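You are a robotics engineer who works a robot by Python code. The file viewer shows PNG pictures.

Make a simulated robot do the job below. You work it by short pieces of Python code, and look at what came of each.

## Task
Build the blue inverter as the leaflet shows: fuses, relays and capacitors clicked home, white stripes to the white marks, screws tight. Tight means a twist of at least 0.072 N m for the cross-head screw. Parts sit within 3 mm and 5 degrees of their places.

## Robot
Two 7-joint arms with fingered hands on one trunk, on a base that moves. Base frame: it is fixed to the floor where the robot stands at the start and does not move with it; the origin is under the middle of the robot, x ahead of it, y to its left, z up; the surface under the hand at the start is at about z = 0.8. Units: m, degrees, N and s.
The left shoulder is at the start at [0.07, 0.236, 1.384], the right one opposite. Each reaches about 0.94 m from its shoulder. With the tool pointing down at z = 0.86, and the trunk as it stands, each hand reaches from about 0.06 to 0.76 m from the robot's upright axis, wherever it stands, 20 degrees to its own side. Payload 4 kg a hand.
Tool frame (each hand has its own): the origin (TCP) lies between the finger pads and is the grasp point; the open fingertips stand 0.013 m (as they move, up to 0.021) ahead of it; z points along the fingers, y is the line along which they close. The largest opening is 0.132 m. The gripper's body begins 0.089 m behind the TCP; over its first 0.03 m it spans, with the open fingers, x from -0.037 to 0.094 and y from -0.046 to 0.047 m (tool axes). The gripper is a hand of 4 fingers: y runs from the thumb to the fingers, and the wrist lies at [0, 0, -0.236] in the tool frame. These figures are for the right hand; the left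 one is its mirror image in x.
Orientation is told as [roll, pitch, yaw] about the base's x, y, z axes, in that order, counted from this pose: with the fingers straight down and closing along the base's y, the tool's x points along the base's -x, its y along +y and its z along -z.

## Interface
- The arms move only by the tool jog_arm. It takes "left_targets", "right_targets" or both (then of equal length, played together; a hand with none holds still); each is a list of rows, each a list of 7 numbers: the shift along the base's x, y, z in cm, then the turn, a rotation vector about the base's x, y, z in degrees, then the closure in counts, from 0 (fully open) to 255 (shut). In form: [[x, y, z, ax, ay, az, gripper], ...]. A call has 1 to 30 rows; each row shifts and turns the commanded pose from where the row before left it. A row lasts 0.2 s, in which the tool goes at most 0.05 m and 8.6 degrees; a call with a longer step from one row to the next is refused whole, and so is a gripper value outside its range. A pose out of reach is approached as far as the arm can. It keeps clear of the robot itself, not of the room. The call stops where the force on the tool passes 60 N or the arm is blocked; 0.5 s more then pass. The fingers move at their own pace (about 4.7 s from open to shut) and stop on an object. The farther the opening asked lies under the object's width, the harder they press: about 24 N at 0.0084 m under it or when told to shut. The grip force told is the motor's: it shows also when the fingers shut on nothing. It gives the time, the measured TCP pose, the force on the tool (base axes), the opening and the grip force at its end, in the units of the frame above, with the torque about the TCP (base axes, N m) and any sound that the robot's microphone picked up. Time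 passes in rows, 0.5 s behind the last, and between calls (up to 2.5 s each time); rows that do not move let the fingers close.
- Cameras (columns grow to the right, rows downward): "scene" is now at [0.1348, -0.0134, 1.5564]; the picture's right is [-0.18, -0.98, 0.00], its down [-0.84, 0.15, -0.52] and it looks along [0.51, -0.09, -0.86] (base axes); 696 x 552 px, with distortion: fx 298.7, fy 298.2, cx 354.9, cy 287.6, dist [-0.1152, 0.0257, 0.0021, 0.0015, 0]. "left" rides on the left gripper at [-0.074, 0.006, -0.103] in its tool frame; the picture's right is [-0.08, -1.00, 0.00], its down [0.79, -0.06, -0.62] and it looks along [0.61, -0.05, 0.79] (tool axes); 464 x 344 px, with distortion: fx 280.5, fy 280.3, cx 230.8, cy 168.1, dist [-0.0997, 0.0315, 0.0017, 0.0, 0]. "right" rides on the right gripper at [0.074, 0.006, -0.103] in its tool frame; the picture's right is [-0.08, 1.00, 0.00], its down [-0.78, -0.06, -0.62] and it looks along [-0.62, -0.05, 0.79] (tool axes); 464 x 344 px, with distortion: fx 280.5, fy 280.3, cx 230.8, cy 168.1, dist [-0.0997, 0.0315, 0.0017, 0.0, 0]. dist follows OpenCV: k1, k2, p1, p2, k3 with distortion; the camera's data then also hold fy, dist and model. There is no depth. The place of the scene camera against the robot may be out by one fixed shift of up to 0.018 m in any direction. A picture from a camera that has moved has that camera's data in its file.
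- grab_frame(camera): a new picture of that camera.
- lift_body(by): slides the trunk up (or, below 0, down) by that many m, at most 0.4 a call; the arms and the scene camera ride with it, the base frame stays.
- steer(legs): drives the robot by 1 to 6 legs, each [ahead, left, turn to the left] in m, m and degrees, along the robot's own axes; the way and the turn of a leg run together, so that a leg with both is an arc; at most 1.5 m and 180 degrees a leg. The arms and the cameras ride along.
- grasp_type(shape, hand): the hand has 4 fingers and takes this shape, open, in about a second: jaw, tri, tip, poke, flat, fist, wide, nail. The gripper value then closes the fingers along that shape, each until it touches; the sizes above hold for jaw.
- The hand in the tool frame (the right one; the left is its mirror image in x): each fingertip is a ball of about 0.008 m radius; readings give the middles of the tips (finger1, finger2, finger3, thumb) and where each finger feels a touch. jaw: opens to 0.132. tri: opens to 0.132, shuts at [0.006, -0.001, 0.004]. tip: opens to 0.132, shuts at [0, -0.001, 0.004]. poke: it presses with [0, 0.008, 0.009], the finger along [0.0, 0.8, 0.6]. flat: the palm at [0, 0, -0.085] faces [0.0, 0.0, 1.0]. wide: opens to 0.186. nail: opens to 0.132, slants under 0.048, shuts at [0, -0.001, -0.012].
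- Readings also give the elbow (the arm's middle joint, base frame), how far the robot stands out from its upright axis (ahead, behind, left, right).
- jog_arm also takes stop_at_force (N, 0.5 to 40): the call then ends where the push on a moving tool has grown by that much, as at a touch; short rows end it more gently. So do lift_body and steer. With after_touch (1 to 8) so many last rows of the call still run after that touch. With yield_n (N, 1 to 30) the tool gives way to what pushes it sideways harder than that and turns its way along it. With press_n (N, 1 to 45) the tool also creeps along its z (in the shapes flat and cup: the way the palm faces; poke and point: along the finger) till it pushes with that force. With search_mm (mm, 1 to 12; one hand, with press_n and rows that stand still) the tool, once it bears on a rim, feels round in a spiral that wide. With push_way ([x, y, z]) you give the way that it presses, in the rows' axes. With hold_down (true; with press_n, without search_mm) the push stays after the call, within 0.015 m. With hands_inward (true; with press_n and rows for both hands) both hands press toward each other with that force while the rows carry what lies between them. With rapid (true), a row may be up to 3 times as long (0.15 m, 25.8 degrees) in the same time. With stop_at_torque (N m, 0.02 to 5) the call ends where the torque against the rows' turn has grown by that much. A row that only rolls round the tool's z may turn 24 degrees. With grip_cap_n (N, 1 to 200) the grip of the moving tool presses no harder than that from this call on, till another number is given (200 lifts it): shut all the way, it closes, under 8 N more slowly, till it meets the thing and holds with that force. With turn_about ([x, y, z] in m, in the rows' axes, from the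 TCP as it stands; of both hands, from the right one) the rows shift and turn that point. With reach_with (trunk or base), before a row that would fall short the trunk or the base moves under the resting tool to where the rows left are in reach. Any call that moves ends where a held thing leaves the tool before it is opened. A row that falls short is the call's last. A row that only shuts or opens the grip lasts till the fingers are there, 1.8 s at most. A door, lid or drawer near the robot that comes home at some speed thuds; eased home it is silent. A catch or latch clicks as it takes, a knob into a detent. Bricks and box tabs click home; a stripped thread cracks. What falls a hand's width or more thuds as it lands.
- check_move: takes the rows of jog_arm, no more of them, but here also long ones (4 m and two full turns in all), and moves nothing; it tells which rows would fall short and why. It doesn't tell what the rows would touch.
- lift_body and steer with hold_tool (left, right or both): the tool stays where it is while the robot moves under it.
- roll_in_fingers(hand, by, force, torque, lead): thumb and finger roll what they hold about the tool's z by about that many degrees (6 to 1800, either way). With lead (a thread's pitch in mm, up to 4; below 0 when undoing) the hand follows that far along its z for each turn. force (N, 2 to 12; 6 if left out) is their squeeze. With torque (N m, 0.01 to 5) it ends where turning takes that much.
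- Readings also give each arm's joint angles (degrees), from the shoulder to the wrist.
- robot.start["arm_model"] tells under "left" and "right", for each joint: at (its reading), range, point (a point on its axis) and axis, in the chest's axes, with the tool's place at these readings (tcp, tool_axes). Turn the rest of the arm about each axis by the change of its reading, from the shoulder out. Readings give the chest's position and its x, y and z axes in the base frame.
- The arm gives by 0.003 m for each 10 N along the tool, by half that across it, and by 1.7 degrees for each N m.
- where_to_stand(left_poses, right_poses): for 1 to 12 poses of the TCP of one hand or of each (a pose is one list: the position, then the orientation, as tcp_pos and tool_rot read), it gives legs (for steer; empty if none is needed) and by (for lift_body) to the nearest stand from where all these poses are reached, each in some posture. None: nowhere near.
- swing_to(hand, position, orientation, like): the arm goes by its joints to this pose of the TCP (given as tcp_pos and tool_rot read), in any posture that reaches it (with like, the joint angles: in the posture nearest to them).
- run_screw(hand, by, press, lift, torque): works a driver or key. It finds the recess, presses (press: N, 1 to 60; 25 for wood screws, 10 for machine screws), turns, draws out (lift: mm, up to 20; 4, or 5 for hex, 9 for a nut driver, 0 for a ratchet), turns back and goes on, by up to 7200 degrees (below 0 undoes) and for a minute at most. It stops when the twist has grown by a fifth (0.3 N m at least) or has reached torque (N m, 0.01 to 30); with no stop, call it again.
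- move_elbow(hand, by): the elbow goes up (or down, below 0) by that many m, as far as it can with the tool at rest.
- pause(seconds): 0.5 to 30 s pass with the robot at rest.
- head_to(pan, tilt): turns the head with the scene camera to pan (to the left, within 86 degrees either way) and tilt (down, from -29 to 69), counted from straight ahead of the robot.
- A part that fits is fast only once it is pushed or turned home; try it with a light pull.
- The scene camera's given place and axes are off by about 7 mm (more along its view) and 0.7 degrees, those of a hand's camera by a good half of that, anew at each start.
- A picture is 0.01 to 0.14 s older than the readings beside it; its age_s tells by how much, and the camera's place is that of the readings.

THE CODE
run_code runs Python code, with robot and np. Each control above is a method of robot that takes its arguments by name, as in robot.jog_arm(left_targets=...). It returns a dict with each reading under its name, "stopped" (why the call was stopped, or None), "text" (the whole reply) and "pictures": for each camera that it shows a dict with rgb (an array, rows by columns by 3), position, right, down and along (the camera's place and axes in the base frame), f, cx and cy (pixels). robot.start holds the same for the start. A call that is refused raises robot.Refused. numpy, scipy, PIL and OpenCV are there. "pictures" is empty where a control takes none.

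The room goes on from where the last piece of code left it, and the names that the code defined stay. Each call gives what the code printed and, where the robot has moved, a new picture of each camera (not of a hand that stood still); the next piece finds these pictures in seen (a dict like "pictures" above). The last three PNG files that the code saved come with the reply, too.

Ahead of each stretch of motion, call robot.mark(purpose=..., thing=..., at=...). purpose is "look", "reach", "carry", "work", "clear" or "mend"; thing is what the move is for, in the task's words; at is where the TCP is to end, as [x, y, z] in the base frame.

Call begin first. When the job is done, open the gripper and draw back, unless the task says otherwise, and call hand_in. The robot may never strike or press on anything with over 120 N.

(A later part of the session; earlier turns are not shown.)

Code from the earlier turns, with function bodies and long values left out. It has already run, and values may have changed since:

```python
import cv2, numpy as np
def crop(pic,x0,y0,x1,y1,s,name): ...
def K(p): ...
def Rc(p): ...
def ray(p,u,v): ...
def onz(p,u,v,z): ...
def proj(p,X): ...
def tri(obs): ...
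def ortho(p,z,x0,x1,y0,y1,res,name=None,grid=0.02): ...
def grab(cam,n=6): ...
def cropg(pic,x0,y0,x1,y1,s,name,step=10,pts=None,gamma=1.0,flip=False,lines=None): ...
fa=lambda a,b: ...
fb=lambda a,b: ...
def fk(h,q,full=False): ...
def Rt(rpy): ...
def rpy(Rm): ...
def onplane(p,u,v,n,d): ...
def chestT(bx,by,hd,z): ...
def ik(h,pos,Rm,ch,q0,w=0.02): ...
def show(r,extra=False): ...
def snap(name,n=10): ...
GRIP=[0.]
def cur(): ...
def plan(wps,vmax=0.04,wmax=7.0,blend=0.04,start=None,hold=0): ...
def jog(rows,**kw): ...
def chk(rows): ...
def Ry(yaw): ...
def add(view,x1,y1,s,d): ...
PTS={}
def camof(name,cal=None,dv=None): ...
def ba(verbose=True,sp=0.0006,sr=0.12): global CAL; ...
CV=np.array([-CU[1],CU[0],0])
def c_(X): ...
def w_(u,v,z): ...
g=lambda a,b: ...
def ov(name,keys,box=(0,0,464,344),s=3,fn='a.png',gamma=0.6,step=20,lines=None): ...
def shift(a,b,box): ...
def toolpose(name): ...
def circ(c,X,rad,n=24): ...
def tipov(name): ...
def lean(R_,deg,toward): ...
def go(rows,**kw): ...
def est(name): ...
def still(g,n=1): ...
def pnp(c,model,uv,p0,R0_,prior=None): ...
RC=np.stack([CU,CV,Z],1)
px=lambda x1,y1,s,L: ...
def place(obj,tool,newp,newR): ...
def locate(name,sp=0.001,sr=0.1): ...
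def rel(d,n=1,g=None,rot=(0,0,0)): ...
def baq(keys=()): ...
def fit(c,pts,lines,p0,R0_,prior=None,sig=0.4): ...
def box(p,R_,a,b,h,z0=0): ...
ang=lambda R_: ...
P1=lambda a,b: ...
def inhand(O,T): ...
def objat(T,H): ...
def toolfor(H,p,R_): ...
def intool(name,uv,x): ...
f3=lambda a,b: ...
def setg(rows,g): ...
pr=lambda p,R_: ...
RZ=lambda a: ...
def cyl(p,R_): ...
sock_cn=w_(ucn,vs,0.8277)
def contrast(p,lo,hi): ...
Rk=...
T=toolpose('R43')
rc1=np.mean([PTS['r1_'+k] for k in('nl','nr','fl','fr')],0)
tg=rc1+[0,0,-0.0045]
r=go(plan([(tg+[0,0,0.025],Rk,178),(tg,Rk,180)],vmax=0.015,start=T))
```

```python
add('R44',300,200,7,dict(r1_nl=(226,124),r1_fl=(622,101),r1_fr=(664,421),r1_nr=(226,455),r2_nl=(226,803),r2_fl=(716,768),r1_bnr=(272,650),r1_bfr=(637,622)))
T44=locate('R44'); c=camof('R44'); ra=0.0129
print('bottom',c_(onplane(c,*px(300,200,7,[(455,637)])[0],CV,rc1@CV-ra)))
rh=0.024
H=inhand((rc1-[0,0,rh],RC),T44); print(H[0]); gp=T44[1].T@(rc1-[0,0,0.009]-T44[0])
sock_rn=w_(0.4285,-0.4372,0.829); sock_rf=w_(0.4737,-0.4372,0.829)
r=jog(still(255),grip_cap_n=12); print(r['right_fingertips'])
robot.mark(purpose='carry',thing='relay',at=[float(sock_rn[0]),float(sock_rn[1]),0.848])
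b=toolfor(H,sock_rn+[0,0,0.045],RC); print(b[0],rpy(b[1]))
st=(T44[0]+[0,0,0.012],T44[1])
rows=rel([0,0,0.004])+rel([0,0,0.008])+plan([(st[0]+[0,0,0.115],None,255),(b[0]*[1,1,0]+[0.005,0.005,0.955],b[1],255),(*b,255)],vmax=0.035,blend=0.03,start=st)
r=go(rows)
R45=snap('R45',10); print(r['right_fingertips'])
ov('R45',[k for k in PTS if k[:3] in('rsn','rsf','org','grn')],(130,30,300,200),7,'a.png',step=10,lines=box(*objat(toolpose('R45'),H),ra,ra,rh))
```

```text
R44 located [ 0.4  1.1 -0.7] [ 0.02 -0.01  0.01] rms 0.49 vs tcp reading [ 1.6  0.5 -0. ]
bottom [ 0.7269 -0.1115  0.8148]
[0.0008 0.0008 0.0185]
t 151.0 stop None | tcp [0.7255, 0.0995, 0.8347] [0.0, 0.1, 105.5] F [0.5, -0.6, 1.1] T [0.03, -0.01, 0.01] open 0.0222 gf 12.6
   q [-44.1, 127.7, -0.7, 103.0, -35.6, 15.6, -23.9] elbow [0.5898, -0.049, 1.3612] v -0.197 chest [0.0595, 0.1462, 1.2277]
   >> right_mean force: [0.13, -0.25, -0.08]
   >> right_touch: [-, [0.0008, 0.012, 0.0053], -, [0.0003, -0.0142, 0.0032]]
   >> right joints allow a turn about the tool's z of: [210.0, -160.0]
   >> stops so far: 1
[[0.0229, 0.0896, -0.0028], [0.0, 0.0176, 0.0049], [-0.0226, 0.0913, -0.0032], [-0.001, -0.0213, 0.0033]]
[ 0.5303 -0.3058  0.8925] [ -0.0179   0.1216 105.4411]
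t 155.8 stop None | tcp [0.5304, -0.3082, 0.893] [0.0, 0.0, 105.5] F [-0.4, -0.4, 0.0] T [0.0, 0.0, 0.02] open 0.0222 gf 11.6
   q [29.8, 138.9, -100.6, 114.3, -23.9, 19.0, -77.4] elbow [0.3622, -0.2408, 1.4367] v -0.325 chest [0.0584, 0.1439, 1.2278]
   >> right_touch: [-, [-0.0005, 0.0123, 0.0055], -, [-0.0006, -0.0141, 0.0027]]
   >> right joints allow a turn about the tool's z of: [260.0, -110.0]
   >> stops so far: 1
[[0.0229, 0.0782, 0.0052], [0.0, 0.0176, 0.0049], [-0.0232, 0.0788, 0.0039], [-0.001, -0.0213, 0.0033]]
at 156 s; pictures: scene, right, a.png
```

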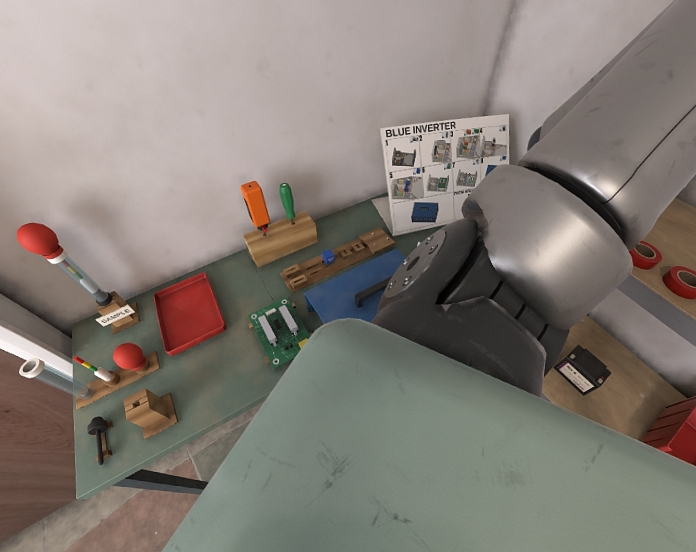

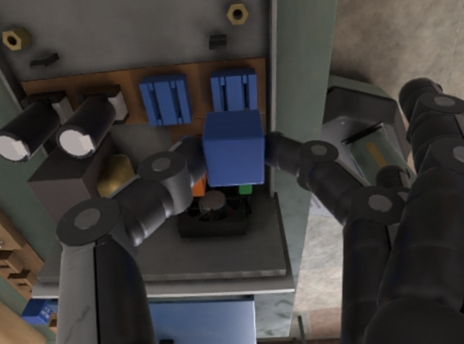

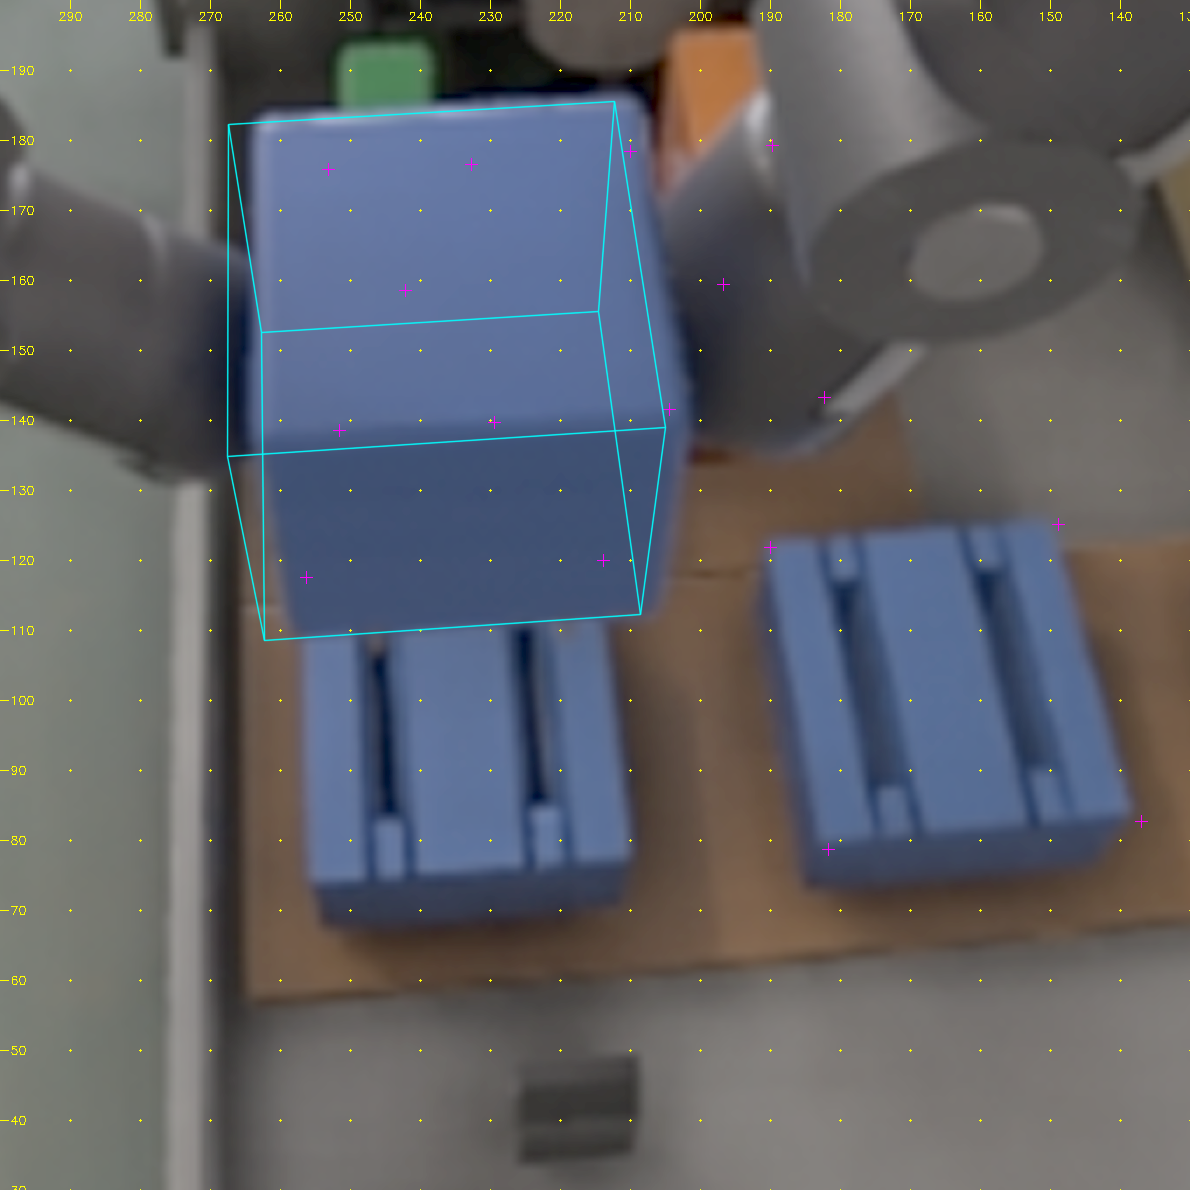

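```python
add('R45',300,200,7,dict(rsn_rn=(307,883),rsn_rf=(633,858),rsf_ln=(762,540),rsf_lf=(1052,519),rsf_rn=(817,843),rsf_rf=(1135,813)))
cropg(R45,0,0,270,70,5,'b.png',10,gamma=0.6,flip=True)
baq(['rs'])
T=toolpose('R45'); c=camof('R45'); P1=lambda a,b:px(300,200,7,[(a,b)])[0]
rh=0.025
pr=lambda p,R_:((T[1].T@(p+R_@[0,0,rh-0.009]-T[0])-gp)/[0.0005,0.01,0.0007])
O=fit(c,[((-ra,ra,rh),P1(252,112)),((ra,ra,rh),P1(643,88)),((ra,-ra,rh),P1(694,405)),((-ra,-ra,rh),P1(248,440)),((ra,-ra,0),P1(662,615))],[((-ra,-ra,0),(-ra,-ra,rh),P1(291,625)),((-ra,-ra,0),(ra,-ra,0),P1(370,638))],T[0]-[0,0,0.02],RC,pr)
H=inhand(O,T); print(H[0])
sock_rn=np.mean([PTS['rsn_'+k] for k in('ln','lf','rn','rf')],0); sock_rf=np.mean([PTS['rsf_'+k] for k in('ln','lf','rn','rf')],0)
print(c_(sock_rn),c_(sock_rf),c_(O[0]-sock_rn),ang(O[1]))
```

```text
CAL mm [-2.9904 -0.4792 -1.    ] +- [0.3659 1.3764 1.7161] deg [-0.3602  0.1389  0.0156] +- [0.0754 0.0774 0.0797]
rsf_lf [ 0.5829 -0.2762  0.8287] [ 0.4879 -0.4219  0.8287]
rsf_ln [ 0.5552 -0.2836  0.828 ] [ 0.4593 -0.4216  0.828 ]
rsn_lf [ 0.5394 -0.2883  0.8285] [ 0.4428 -0.422   0.8285]
rsn_ln [ 0.5118 -0.2959  0.8289] [ 0.4142 -0.4219  0.8289]
rsf_rf [ 0.591  -0.3057  0.829 ] [ 0.4878 -0.4525  0.829 ]
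rsf_rn [ 0.5635 -0.3131  0.8283] [ 0.4594 -0.4524  0.8283]
rsn_rf [ 0.5476 -0.3177  0.8287] [ 0.4428 -0.4525  0.8287]
rsn_rn [ 0.5202 -0.3254  0.8287] [ 0.4144 -0.4526  0.8287]
fit res [-0.1 -0.1  0.5 -0.2  0.2 -0.4 -0.4  0.4 -0.8  0.1  0.5  0.4 -0.  -0.1 -0.5] sd mm [0.2 0.2 0.3] deg [0.4 0.4 0.3]
[ 0.0012 -0.0012  0.0187]
[ 0.4285 -0.4373  0.8287] [ 0.4736 -0.4371  0.8285] [ 0.0011 -0.002   0.0456] [-1.45 -0.62 -0.27]
at 156 s; pictures: b.png
```

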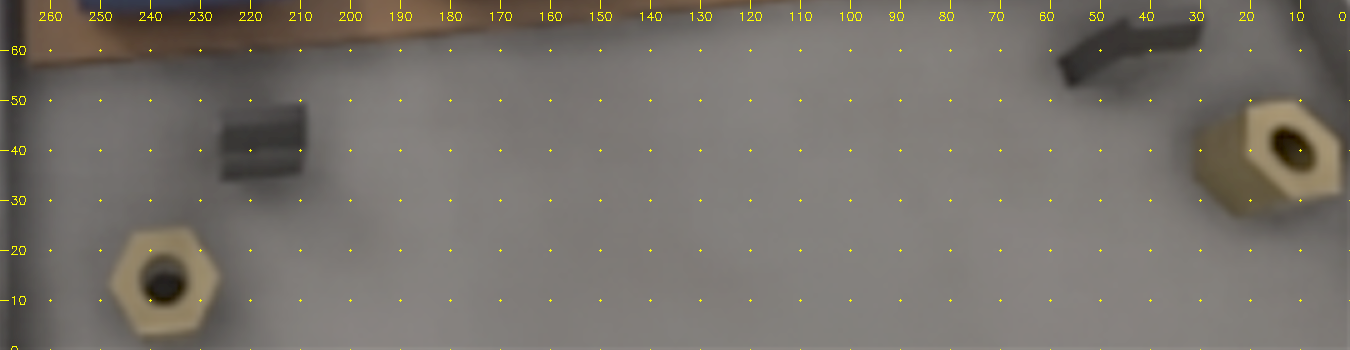

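```python
add('R45',270,70,5,dict(so_nl=(164,281),so_fl=(1294,149)))
d=w_(-0.0010,0.0017,0); h=O[0][2]-sock_rn[2]; zs=T[0][2]-h; print('seated z',zs)
r=go(rel(d+[0,0,-(h-0.014)],4)+rel([0,0,-0.014],7),stop_at_force=2.5)
R46=snap('R46',6); zz=est('R46')[0][2]; print(r['right_fingertips'],zz-zs)
ov('R46',[k for k in PTS if k[:3] in('rsn','rsf')],(110,50,300,200),7,'a.png',step=10,lines=box(*objat(toolpose('R46'),H),ra,ra,rh))
```

```text
seated z 0.8473830623386879
t 158.4 stop stopped in row 8 (right hand): the force on the tool changed by as much as was asked; the commanded pose now lies on the row's line, as far along as the tool got | tcp [0.5267, -0.307, 0.857] [0.0, 0.1, 105.5] F [0.9, -0.2, 1.1] T [-0.02, -0.05, 0.01] open 0.0221 gf 12.5
   q [31.6, 134.2, -104.3, 113.0, -21.7, 15.3, -77.1] elbow [0.3775, -0.2498, 1.4126] v -0.337 chest [0.0583, 0.1441, 1.2278]
   >> right_touch: [-, [0.0008, 0.0124, 0.0054], -, [0.0007, -0.0139, 0.0036]]
   >> right joints allow a turn about the tool's z of: [270.0, -110.0]
   >> stops so far: 1
   >> stopped in row 8 (right hand): the force on the tool changed by as much as was asked; the commanded pose now lies on the row's line, as far along as the tool got
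[[0.0229, 0.0782, 0.0052], [0.0, 0.0176, 0.0049], [-0.0232, 0.0788, 0.0039], [-0.001, -0.0213, 0.0033]] 0.010231431822727233
at 158 s; pictures: scene, right, a.png
```

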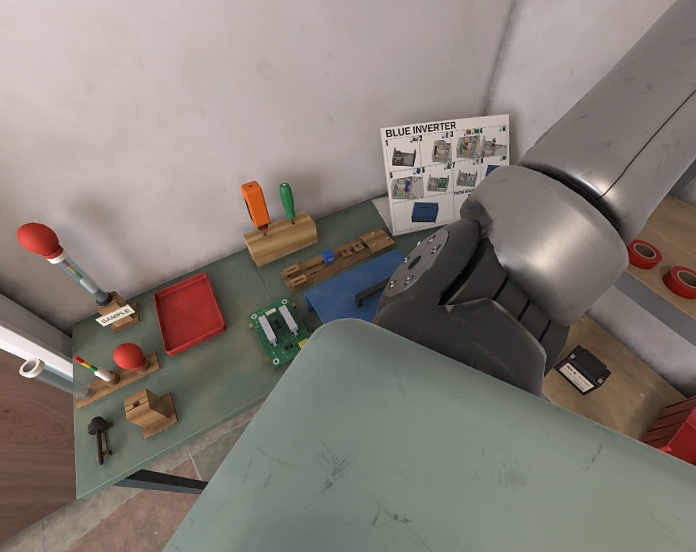

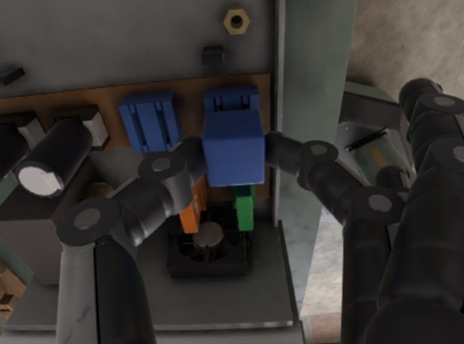

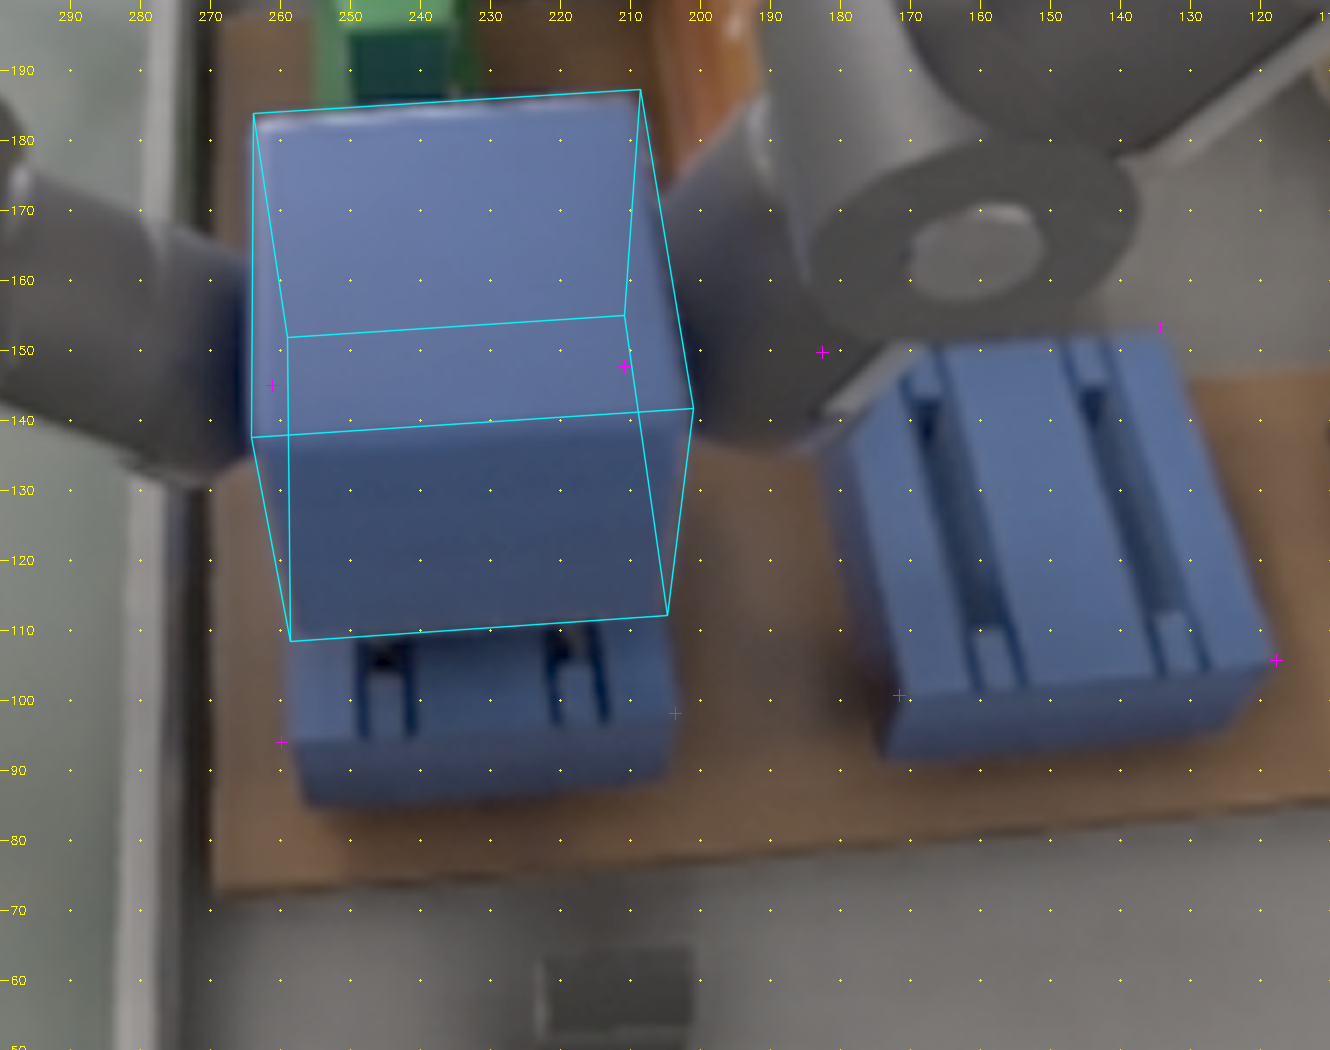

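```python
add('R46',300,200,7,dict(rsn_rn=(289,742),rsn_rf=(684,717),rsf_lf=(1163,329),rsf_rn=(902,697),rsf_rf=(1278,663)))
T=locate('R46'); O=objat(T,H); print(c_(O[0]-sock_rn),ang(O[1]))
```

```text
R46 located [-0.4 -0.2  0.7] [-0.   -0.    0.01] rms 0.23 vs tcp reading [1.5 1.1 1.4]
[-0.0001  0.0001  0.011 ] [-1.58 -0.65 -0.38]
at 158 s; pictures: none, as the robot has not moved
```

```python
robot.mark(purpose='work',thing='relay',at=[float(sock_rn[0]),float(sock_rn[1]),0.847])
r=jog(still(255,8),press_n=19,search_mm=2,push_way=[0,0,-1])
R47=snap('R47',6); print(r['right_fingertips'])
ov('R47',[k for k in PTS if k[:3] in('rsn','rsf')],(110,50,300,210),7,'a.png',step=10,lines=box(sock_rn,RC,ra,ra,rh))
```

```text
t 164.2 stop stopped in row 8 (right hand): it sank and bears again, or is held from two sides; the commanded pose is now the measured one | tcp [0.5294, -0.3073, 0.8476] [1.2, -0.1, 105.6] F [-2.3, 1.4, 4.7] T [0.04, 0.04, 0.0] open 0.0251 gf 12.4
   q [31.1, 131.7, -104.2, 111.3, -22.0, 15.4, -76.4] elbow [0.3915, -0.253, 1.402] v -0.344 chest [0.0572, 0.1455, 1.2281]
   >> right_mean force: [0.19, -0.06, 6.82]
   >> right_touch: [-, [0.0002, 0.0129, 0.0036], -, [-0.0001, -0.0133, 0.0017]]
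   >> right joints allow a turn about the tool's z of: [270.0, -110.0]
   >> the right tool went since the first touch: [0.0015, -0.0004, -0.01]
   >> heard: snap
   >> stops so far: 1
   >> stopped in row 8 (right hand): it sank and bears again, or is held from two sides; the commanded pose is now the measured one
[[0.0229, 0.0782, 0.0052], [-0.0001, 0.0174, 0.0037], [-0.0232, 0.0788, 0.0039], [0.0006, -0.0205, 0.0024]]
at 164 s; pictures: scene, right, a.png
```

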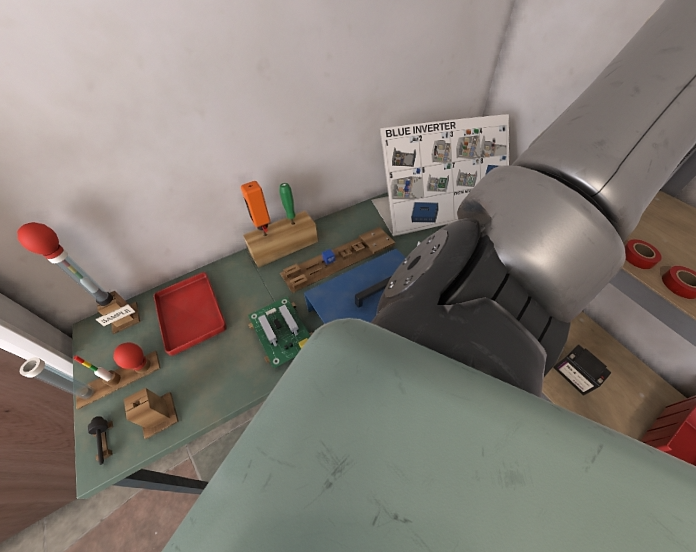

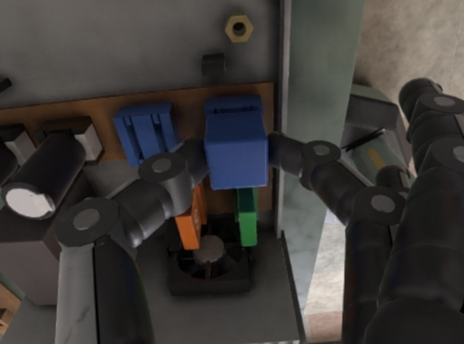

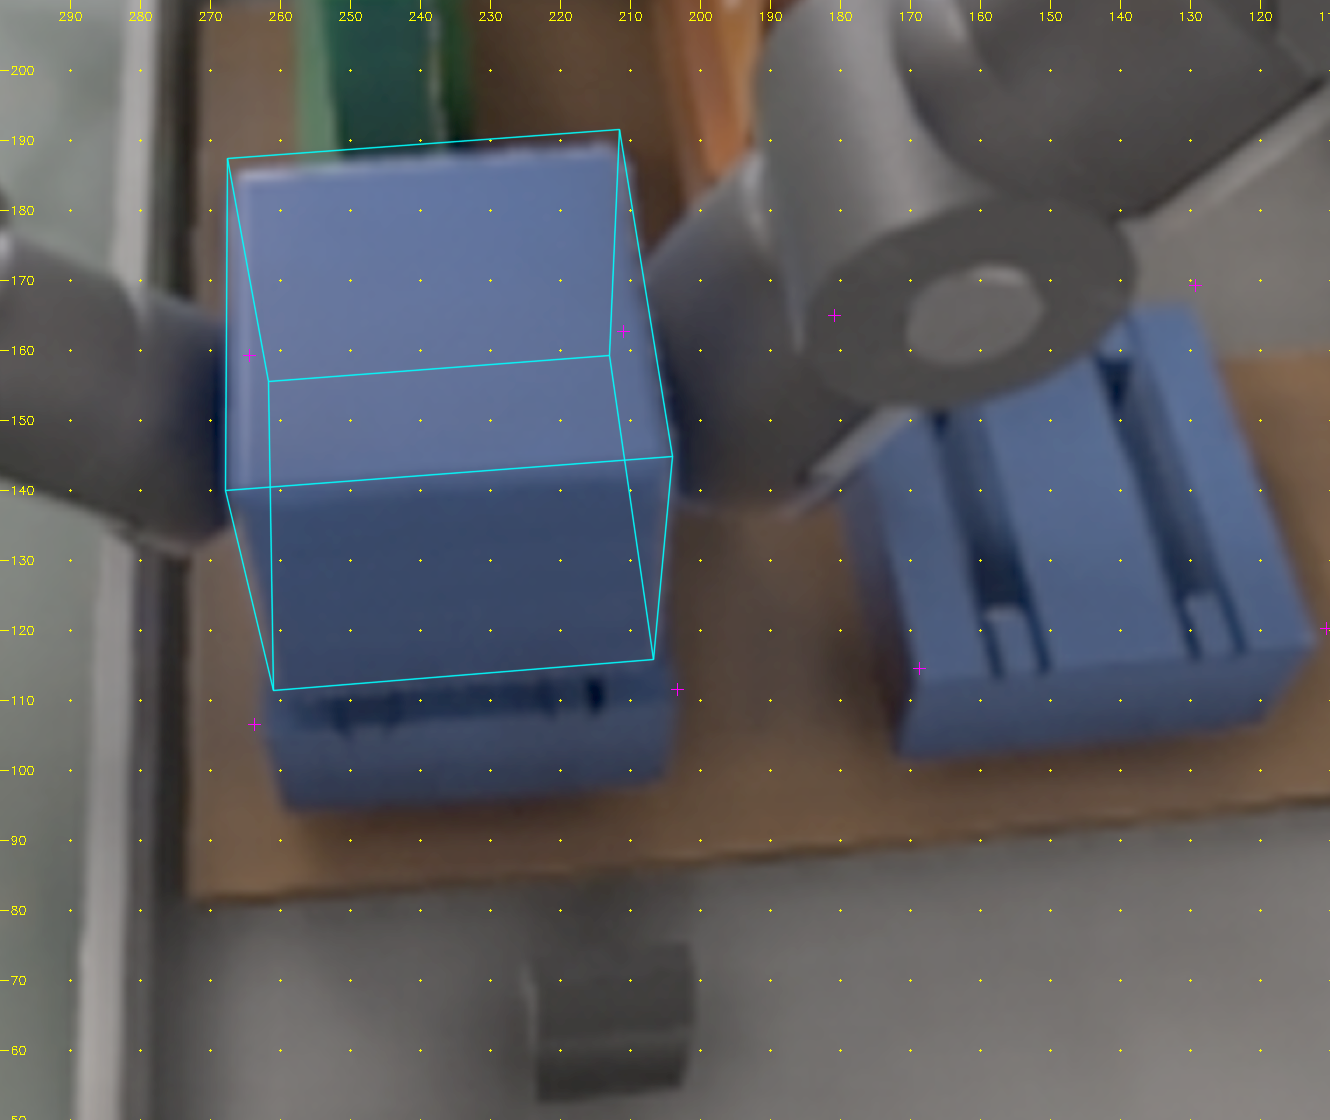

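```python
r=jog(rel([0,0,0.005],2)+still(255,2))
if r['right_mean force'][2]<-0.8 and 'heard' not in r:
    robot.mark(purpose='clear',thing='relay',at=[0.53,-0.307,0.94])
    r=jog(still(186,1)); print(r['right_fingertips'])
    if r['right_grip_force']<0.5:
        rc2=np.mean([PTS['r2_'+k] for k in('nl','nr','fl','fr')],0)
        robot.mark(purpose='reach',thing='second relay',at=[float(rc2[0]),float(rc2[1]),0.837])
        Rk=Ry(195.5)
        p0=cur()[0]
        r=go(plan([(p0+[0,0,0.025],None,186),(p0+[0.005,0.005,0.10],Ry(118),186),([rc2[0]-0.01,rc2[1]-0.02,0.945],Ry(190),178),([rc2[0],rc2[1],0.882],Rk,178)],vmax=0.035,blend=0.035))
        R48=snap('R48',8); print(r['right_fingertips'])
        ov('R48',[k for k in PTS if k[:3] in('r2_','ks_')],(180,40,420,150),5.5,'a.png',step=10)
```

```text
t 165.0 stop None | tcp [0.5293, -0.3071, 0.8472] [1.3, -0.1, 105.4] F [-1.9, 0.7, -4.6] T [0.0, 0.02, 0.03] open 0.024 gf 11.7
   q [30.8, 132.1, -103.9, 111.6, -22.1, 15.5, -76.4] elbow [0.388, -0.2497, 1.4036] v -0.340 chest [0.0588, 0.1446, 1.2284]
   >> right_mean force: [-2.47, 1.07, -5.26]
   >> right_touch: [-, [0.0004, 0.013, 0.005], -, [0.001, -0.0129, 0.0035]]
   >> right joints allow a turn about the tool's z of: [270.0, -110.0]
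   >> stops so far: 1
t 167.6 stop None | tcp [0.5289, -0.3073, 0.8468] [1.3, -0.1, 105.5] F [0.1, -0.6, -0.1] T [0.02, -0.01, 0.01] open 0.0357 gf 0.0
   q [30.9, 132.1, -104.2, 111.7, -21.9, 15.4, -76.5] elbow [0.388, -0.2497, 1.4036] v -0.340 chest [0.0586, 0.1448, 1.2286]
   >> right_mean force: [-0.13, 0.31, -0.26]
   >> right joints allow a turn about the tool's z of: [270.0, -110.0]
   >> stops so far: 1
[[0.0228, 0.0995, -0.0096], [0.0002, 0.0258, 0.0047], [-0.0227, 0.0956, -0.0054], [0.0008, -0.027, 0.0027]]
t 171.6 stop None | tcp [0.7388, 0.0538, 0.8815] [-0.2, -0.3, -164.7] F [-0.1, -1.2, -0.7] T [0.0, 0.0, 0.01] open 0.0401 gf 0.1
   q [-30.6, 128.9, -13.6, 103.8, -34.5, 21.9, -118.5] elbow [0.5635, -0.073, 1.393] v -0.214 chest [0.06, 0.146, 1.227]
   >> right joints allow a turn about the tool's z of: [300.0, -60.0]
   >> stops so far: 1
[[0.0232, 0.1017, -0.012], [-0.0008, 0.0291, 0.0057], [-0.0236, 0.0982, -0.0082], [0.0003, -0.0296, 0.0032]]
at 172 s; pictures: scene, right, a.png
```

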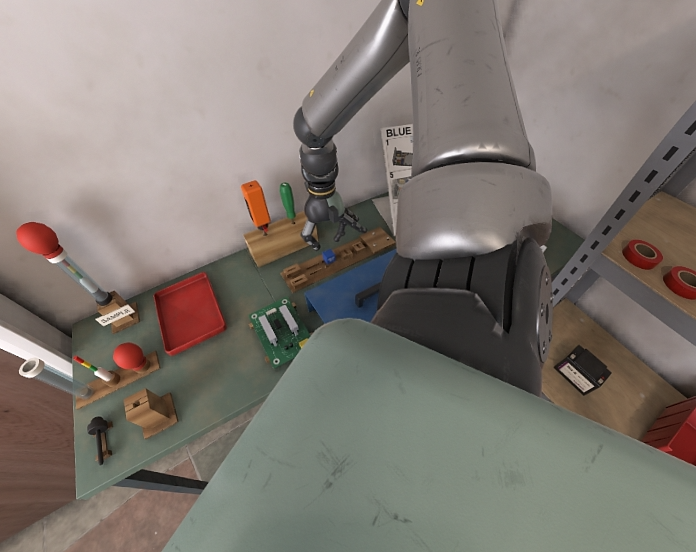

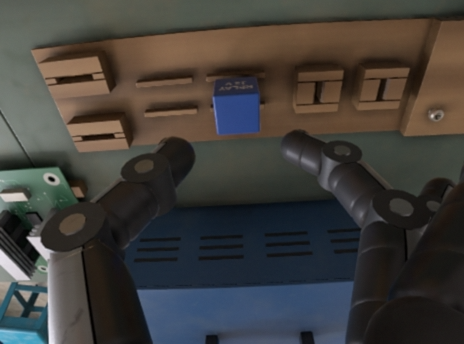

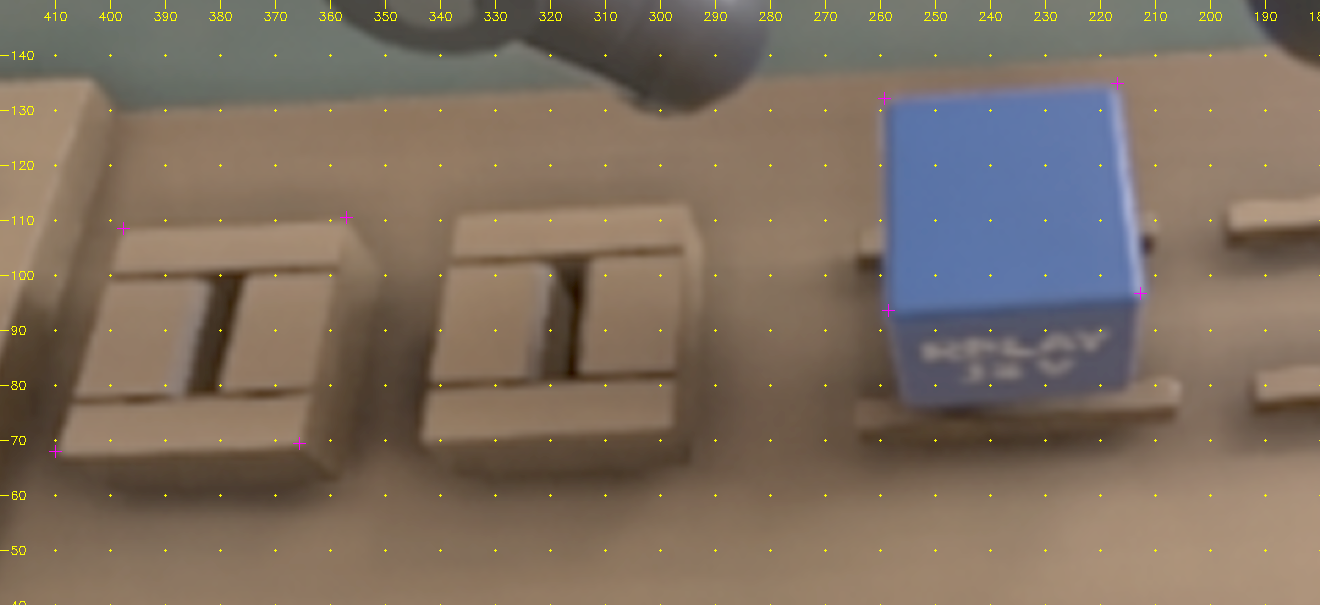

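```python
add('R48',420,150,5.5,dict(r2_nr=(881,101),r2_nl=(1119,85),r2_fl=(1146,294),r2_fr=(884,312),ks_nr=(119,231),ks_nl=(346,221),ks_fl=(299,445),ks_fr=(57,455),blk_nl=(93,77)))
T=locate('R48')
tg=rc2+[0,0,-0.0035]+0.0008*Rk[:,1]
r=go(plan([(tg+[0,0,0.022],Rk,178),(tg,Rk,180)],vmax=0.015,start=T))
R49=snap('R49',6)
ov('R49',[k for k in PTS if k[:3] in('r2_',)],(180,70,300,200),7,'a.png',step=10)
T49=est('R49'); H=inhand((rc2-[0,0,rh],RC),T49); print(H[0])
b=toolfor(H,sock_rf+[0,0,0.05],RC); print(b[0],rpy(b[1]))
st=(T49[0]+[0,0,0.012],T49[1]); GRIP[0]=255
rows=rel([0,0,0.004])+rel([0,0,0.008])+plan([(st[0]+[0,0,0.115],None,255),(b[0]*[1,1,0]+[0.005,0.005,0.955],b[1],255),(*b,255)],vmax=0.035,blend=0.03,start=st)
chk(rows+rel([0,0,-0.055],3)); GRIP[0]=180
```

```text
R48 located [-0.2 -0.  -0.1] [-0.06  0.02 -0.07] rms 0.41 vs tcp reading [1.5 1.  1.5]
t 172.9 stop None | tcp [0.7378, 0.0512, 0.8377] [0.0, 0.0, -164.2] F [-0.1, -0.6, 0.7] T [-0.04, 0.0, 0.0] open 0.0395 gf 0.1
   q [-38.5, 126.7, -10.6, 102.0, -31.7, 17.7, -118.8] elbow [0.5785, -0.0663, 1.3676] v -0.211 chest [0.0603, 0.1461, 1.227]
   >> right joints allow a turn about the tool's z of: [300.0, -70.0]
   >> stops so far: 1
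[ 0.0015 -0.0013  0.0225]
[ 0.5721 -0.2963  0.901 ] [  -0.0377   -0.0103 -164.223 ]
23 rows: every row is in reach
right fingertips at the last pose, as now bent (base frame): [[0.622, -0.39, 0.858], [0.58, -0.324, 0.841], [0.576, -0.398, 0.854], [0.564, -0.27, 0.842]]
at 173 s; pictures: scene, right, a.png
```

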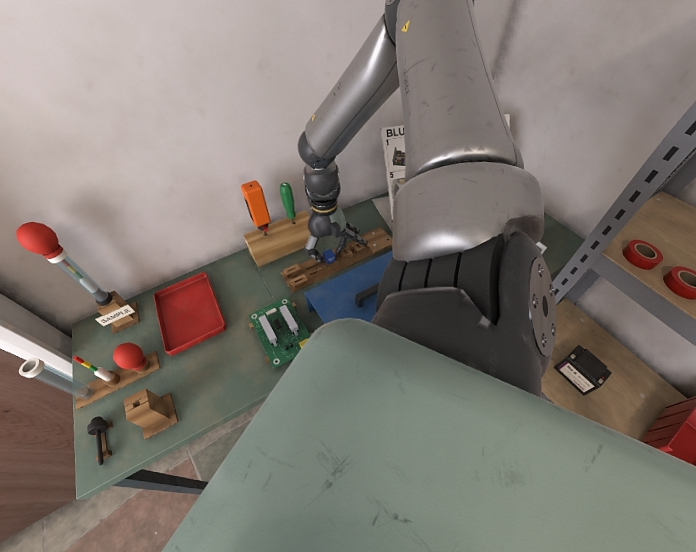

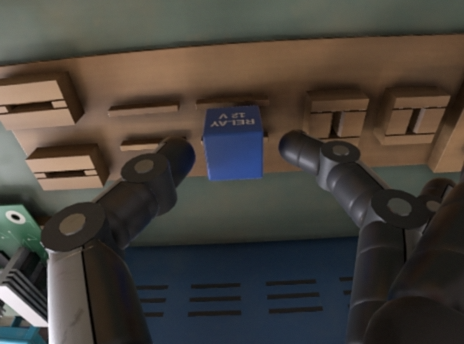

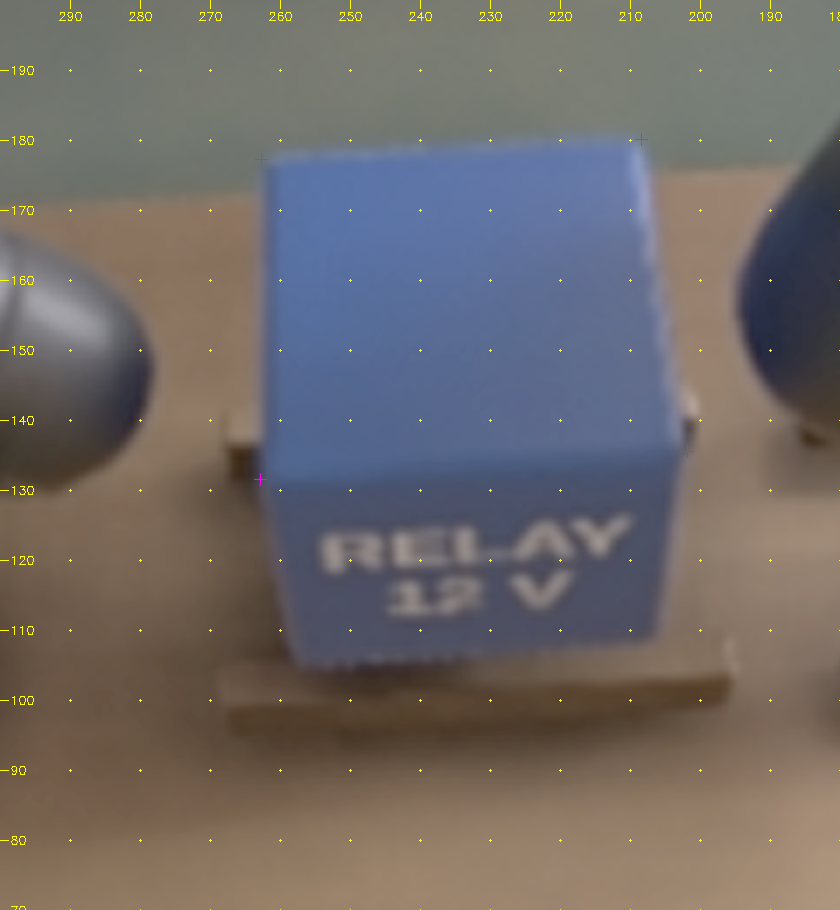

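```python
add('R49',300,200,7,dict(r2_nr=(262,156),r2_nl=(645,135),r2_fl=(684,447),r2_fr=(261,482)))
T49=locate('R49'); rh=0.0245; H=inhand((rc2-[0,0,rh],RC),T49); gp=T49[1].T@(rc2-[0,0,0.007]-T49[0]); print(gp)
r=jog(still(255),grip_cap_n=12); print(r['right_fingertips'])
robot.mark(purpose='carry',thing='second relay',at=[float(sock_rf[0]),float(sock_rf[1]),0.851])
r=go(rows)
R50=snap('R50',10); print(r['right_fingertips'])
ov('R50',[k for k in PTS if k[:3] in('rsn','rsf','org','grn','so_')],(130,30,330,200),7,'a.png',step=10,lines=box(*objat(toolpose('R50'),H),ra,ra,rh))
ov('R50',[k for k in PTS if k[:3] in('so_',)],(280,0,464,200),5,'b.png',step=10)
```

```text
R49 located [ 0.  -0.  -0.1] [-0.01 -0.02  0.  ] rms 0.38 vs tcp reading [ 0.1  1.1 -0.4]
[ 0.0015 -0.0011  0.004 ]
t 174.6 stop None | tcp [0.7382, 0.051, 0.8374] [0.0, 0.0, -164.2] F [0.6, 0.4, -0.3] T [0.0, -0.02, -0.02] open 0.0224 gf 12.2
   q [-38.6, 126.6, -10.6, 101.9, -31.7, 17.7, -118.8] elbow [0.5796, -0.0674, 1.3671] v -0.212 chest [0.0601, 0.146, 1.227]
   >> right_mean force: [0.06, 0.12, 0.15]
   >> right_touch: [-, [-0.0005, 0.0108, 0.005], -, [0.0002, -0.0148, 0.0029]]
   >> right joints allow a turn about the tool's z of: [300.0, -70.0]
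   >> stops so far: 1
[[0.023, 0.0917, -0.0046], [-0.0001, 0.016, 0.0053], [-0.0224, 0.0912, -0.0027], [0.0, -0.0218, 0.0031]]
t 179.0 stop None | tcp [0.5707, -0.2977, 0.9007] [-0.1, 0.0, -164.2] F [0.0, 0.3, -0.4] T [-0.01, -0.03, -0.02] open 0.0221 gf 12.0
   q [19.8, 136.0, -93.7, 111.1, -18.6, 22.9, -161.1] elbow [0.4043, -0.2151, 1.439] v -0.311 chest [0.0593, 0.1445, 1.2285]
   >> right_touch: [-, [0.0, 0.0108, 0.0047], -, [-0.0005, -0.0145, 0.0025]]
   >> right joints allow a turn about the tool's z of: [350.0, -20.0]
   >> stops so far: 1
[[0.0229, 0.0772, 0.0031], [-0.0001, 0.016, 0.0053], [-0.0228, 0.0834, 0.0019], [-0.0004, -0.0204, 0.0038]]
at 179 s; pictures: scene, right, a.png, b.png
```

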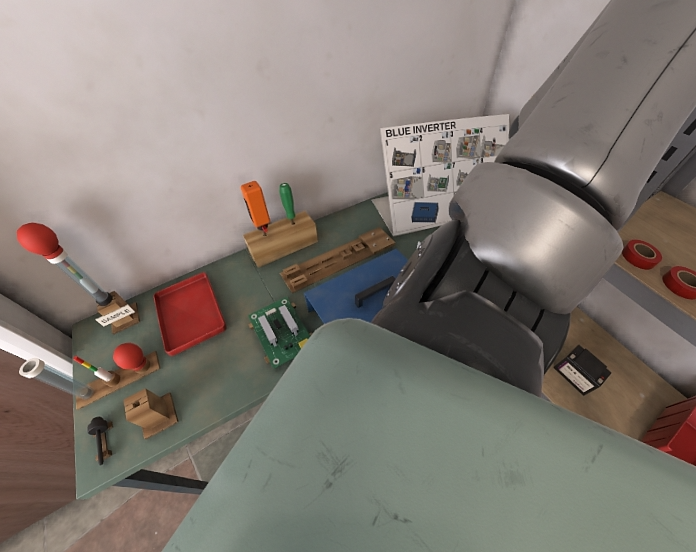

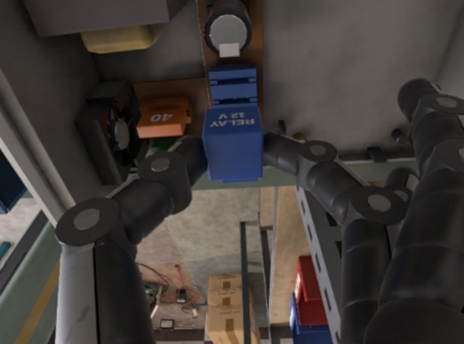

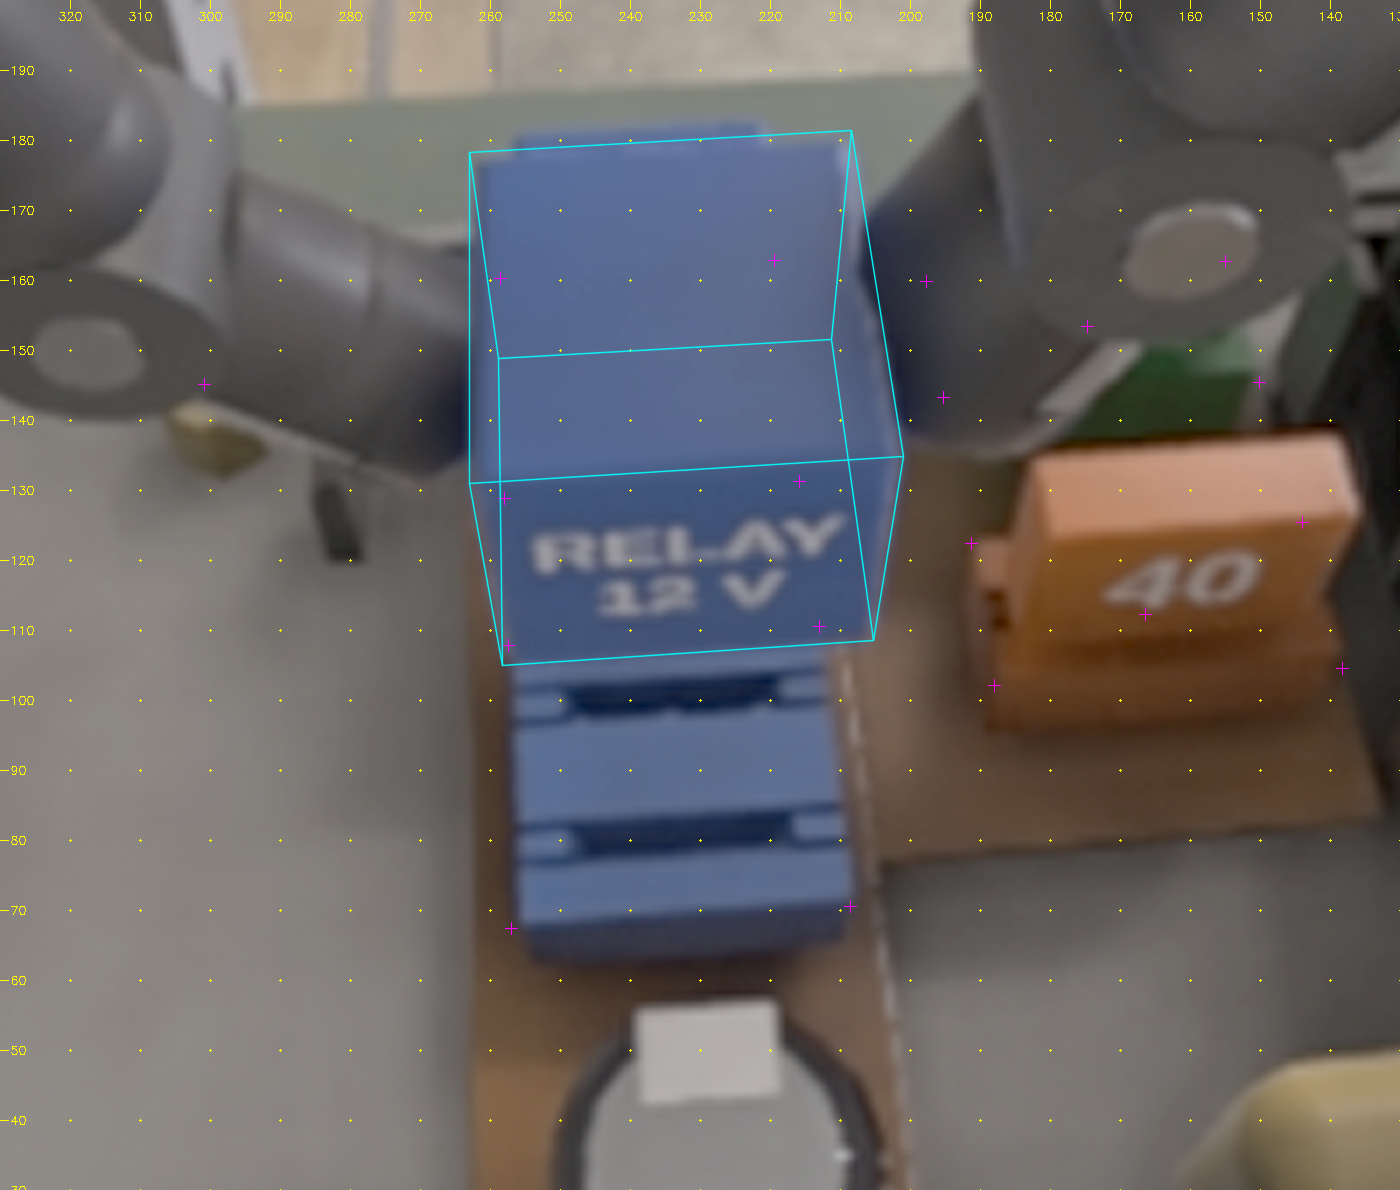

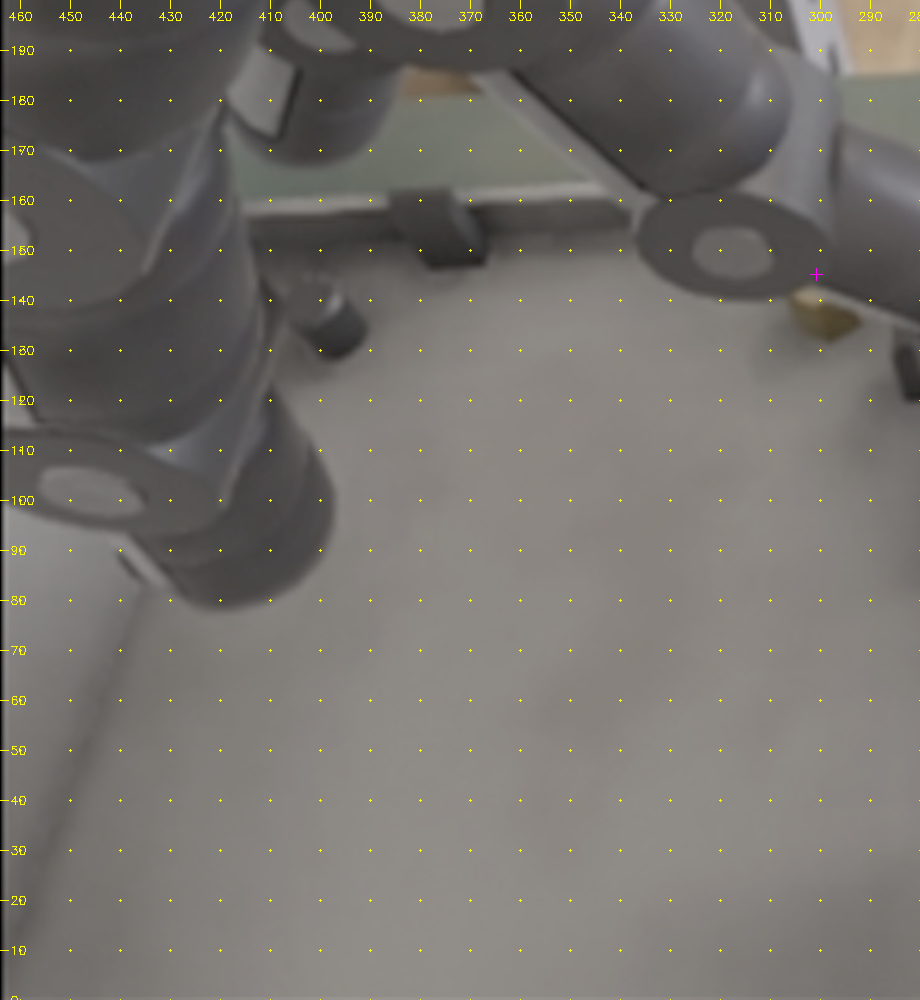

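```python
add('R50',330,200,7,dict(rsf_rf=(519,924),rsf_lf=(855,902),org_rn=(975,542)))
T=locate('R50'); H=(H[0]+[0,-0.0002,0],H[1]); O=objat(T,H); print(c_(O[0]-sock_rf),ang(O[1]))
d=(sock_rf-O[0])*[1,1,0]; h=O[0][2]-sock_rf[2]; zs=T[0][2]-h; print('seated z',zs)
r=go(rel(d+[0,0,-(h-0.015)],4)+rel([0,0,-0.014],7),stop_at_force=2.5)
R51=snap('R51',6); zz=est('R51')[0][2]; print(r['right_fingertips'],zz-zs)
ov('R51',[k for k in PTS if k[:3] in('rsn','rsf','org')],(110,50,300,200),7,'a.png',step=10,lines=box(*objat(toolpose('R51'),H),ra,ra,rh))
```

```text
R50 located [ 0.5 -0.4  0.4] [-0.01 -0.01  0.01] rms 0.11 vs tcp reading [1.6 1.9 1. ]
[0.0004 0.0004 0.0517] [-0.   -0.02  0.1 ]
seated z 0.849952677180755
t 181.7 stop stopped in row 8 (right hand): the force on the tool changed by as much as was asked; the commanded pose now lies on the row's line, as far along as the tool got | tcp [0.572, -0.298, 0.8607] [-0.1, 0.0, -164.2] F [0.1, 1.0, 0.0] T [0.02, -0.03, -0.01] open 0.0221 gf 11.4
   q [20.7, 130.2, -96.6, 108.9, -16.5, 19.2, -160.8] elbow [0.4225, -0.23, 1.4146] v -0.330 chest [0.0592, 0.1447, 1.2284]
   >> right_touch: [-, [0.0003, 0.0109, 0.0041], -, [0.0004, -0.0152, 0.0029]]
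   >> right joints allow a turn about the tool's z of: [350.0, -20.0]
   >> stops so far: 1
   >> stopped in row 8 (right hand): the force on the tool changed by as much as was asked; the commanded pose now lies on the row's line, as far along as the tool got
[[0.0229, 0.0772, 0.0031], [-0.0001, 0.016, 0.0053], [-0.0228, 0.0834, 0.0019], [-0.0004, -0.0204, 0.0038]] 0.01096591249646861
at 182 s; pictures: scene, right, a.png
```

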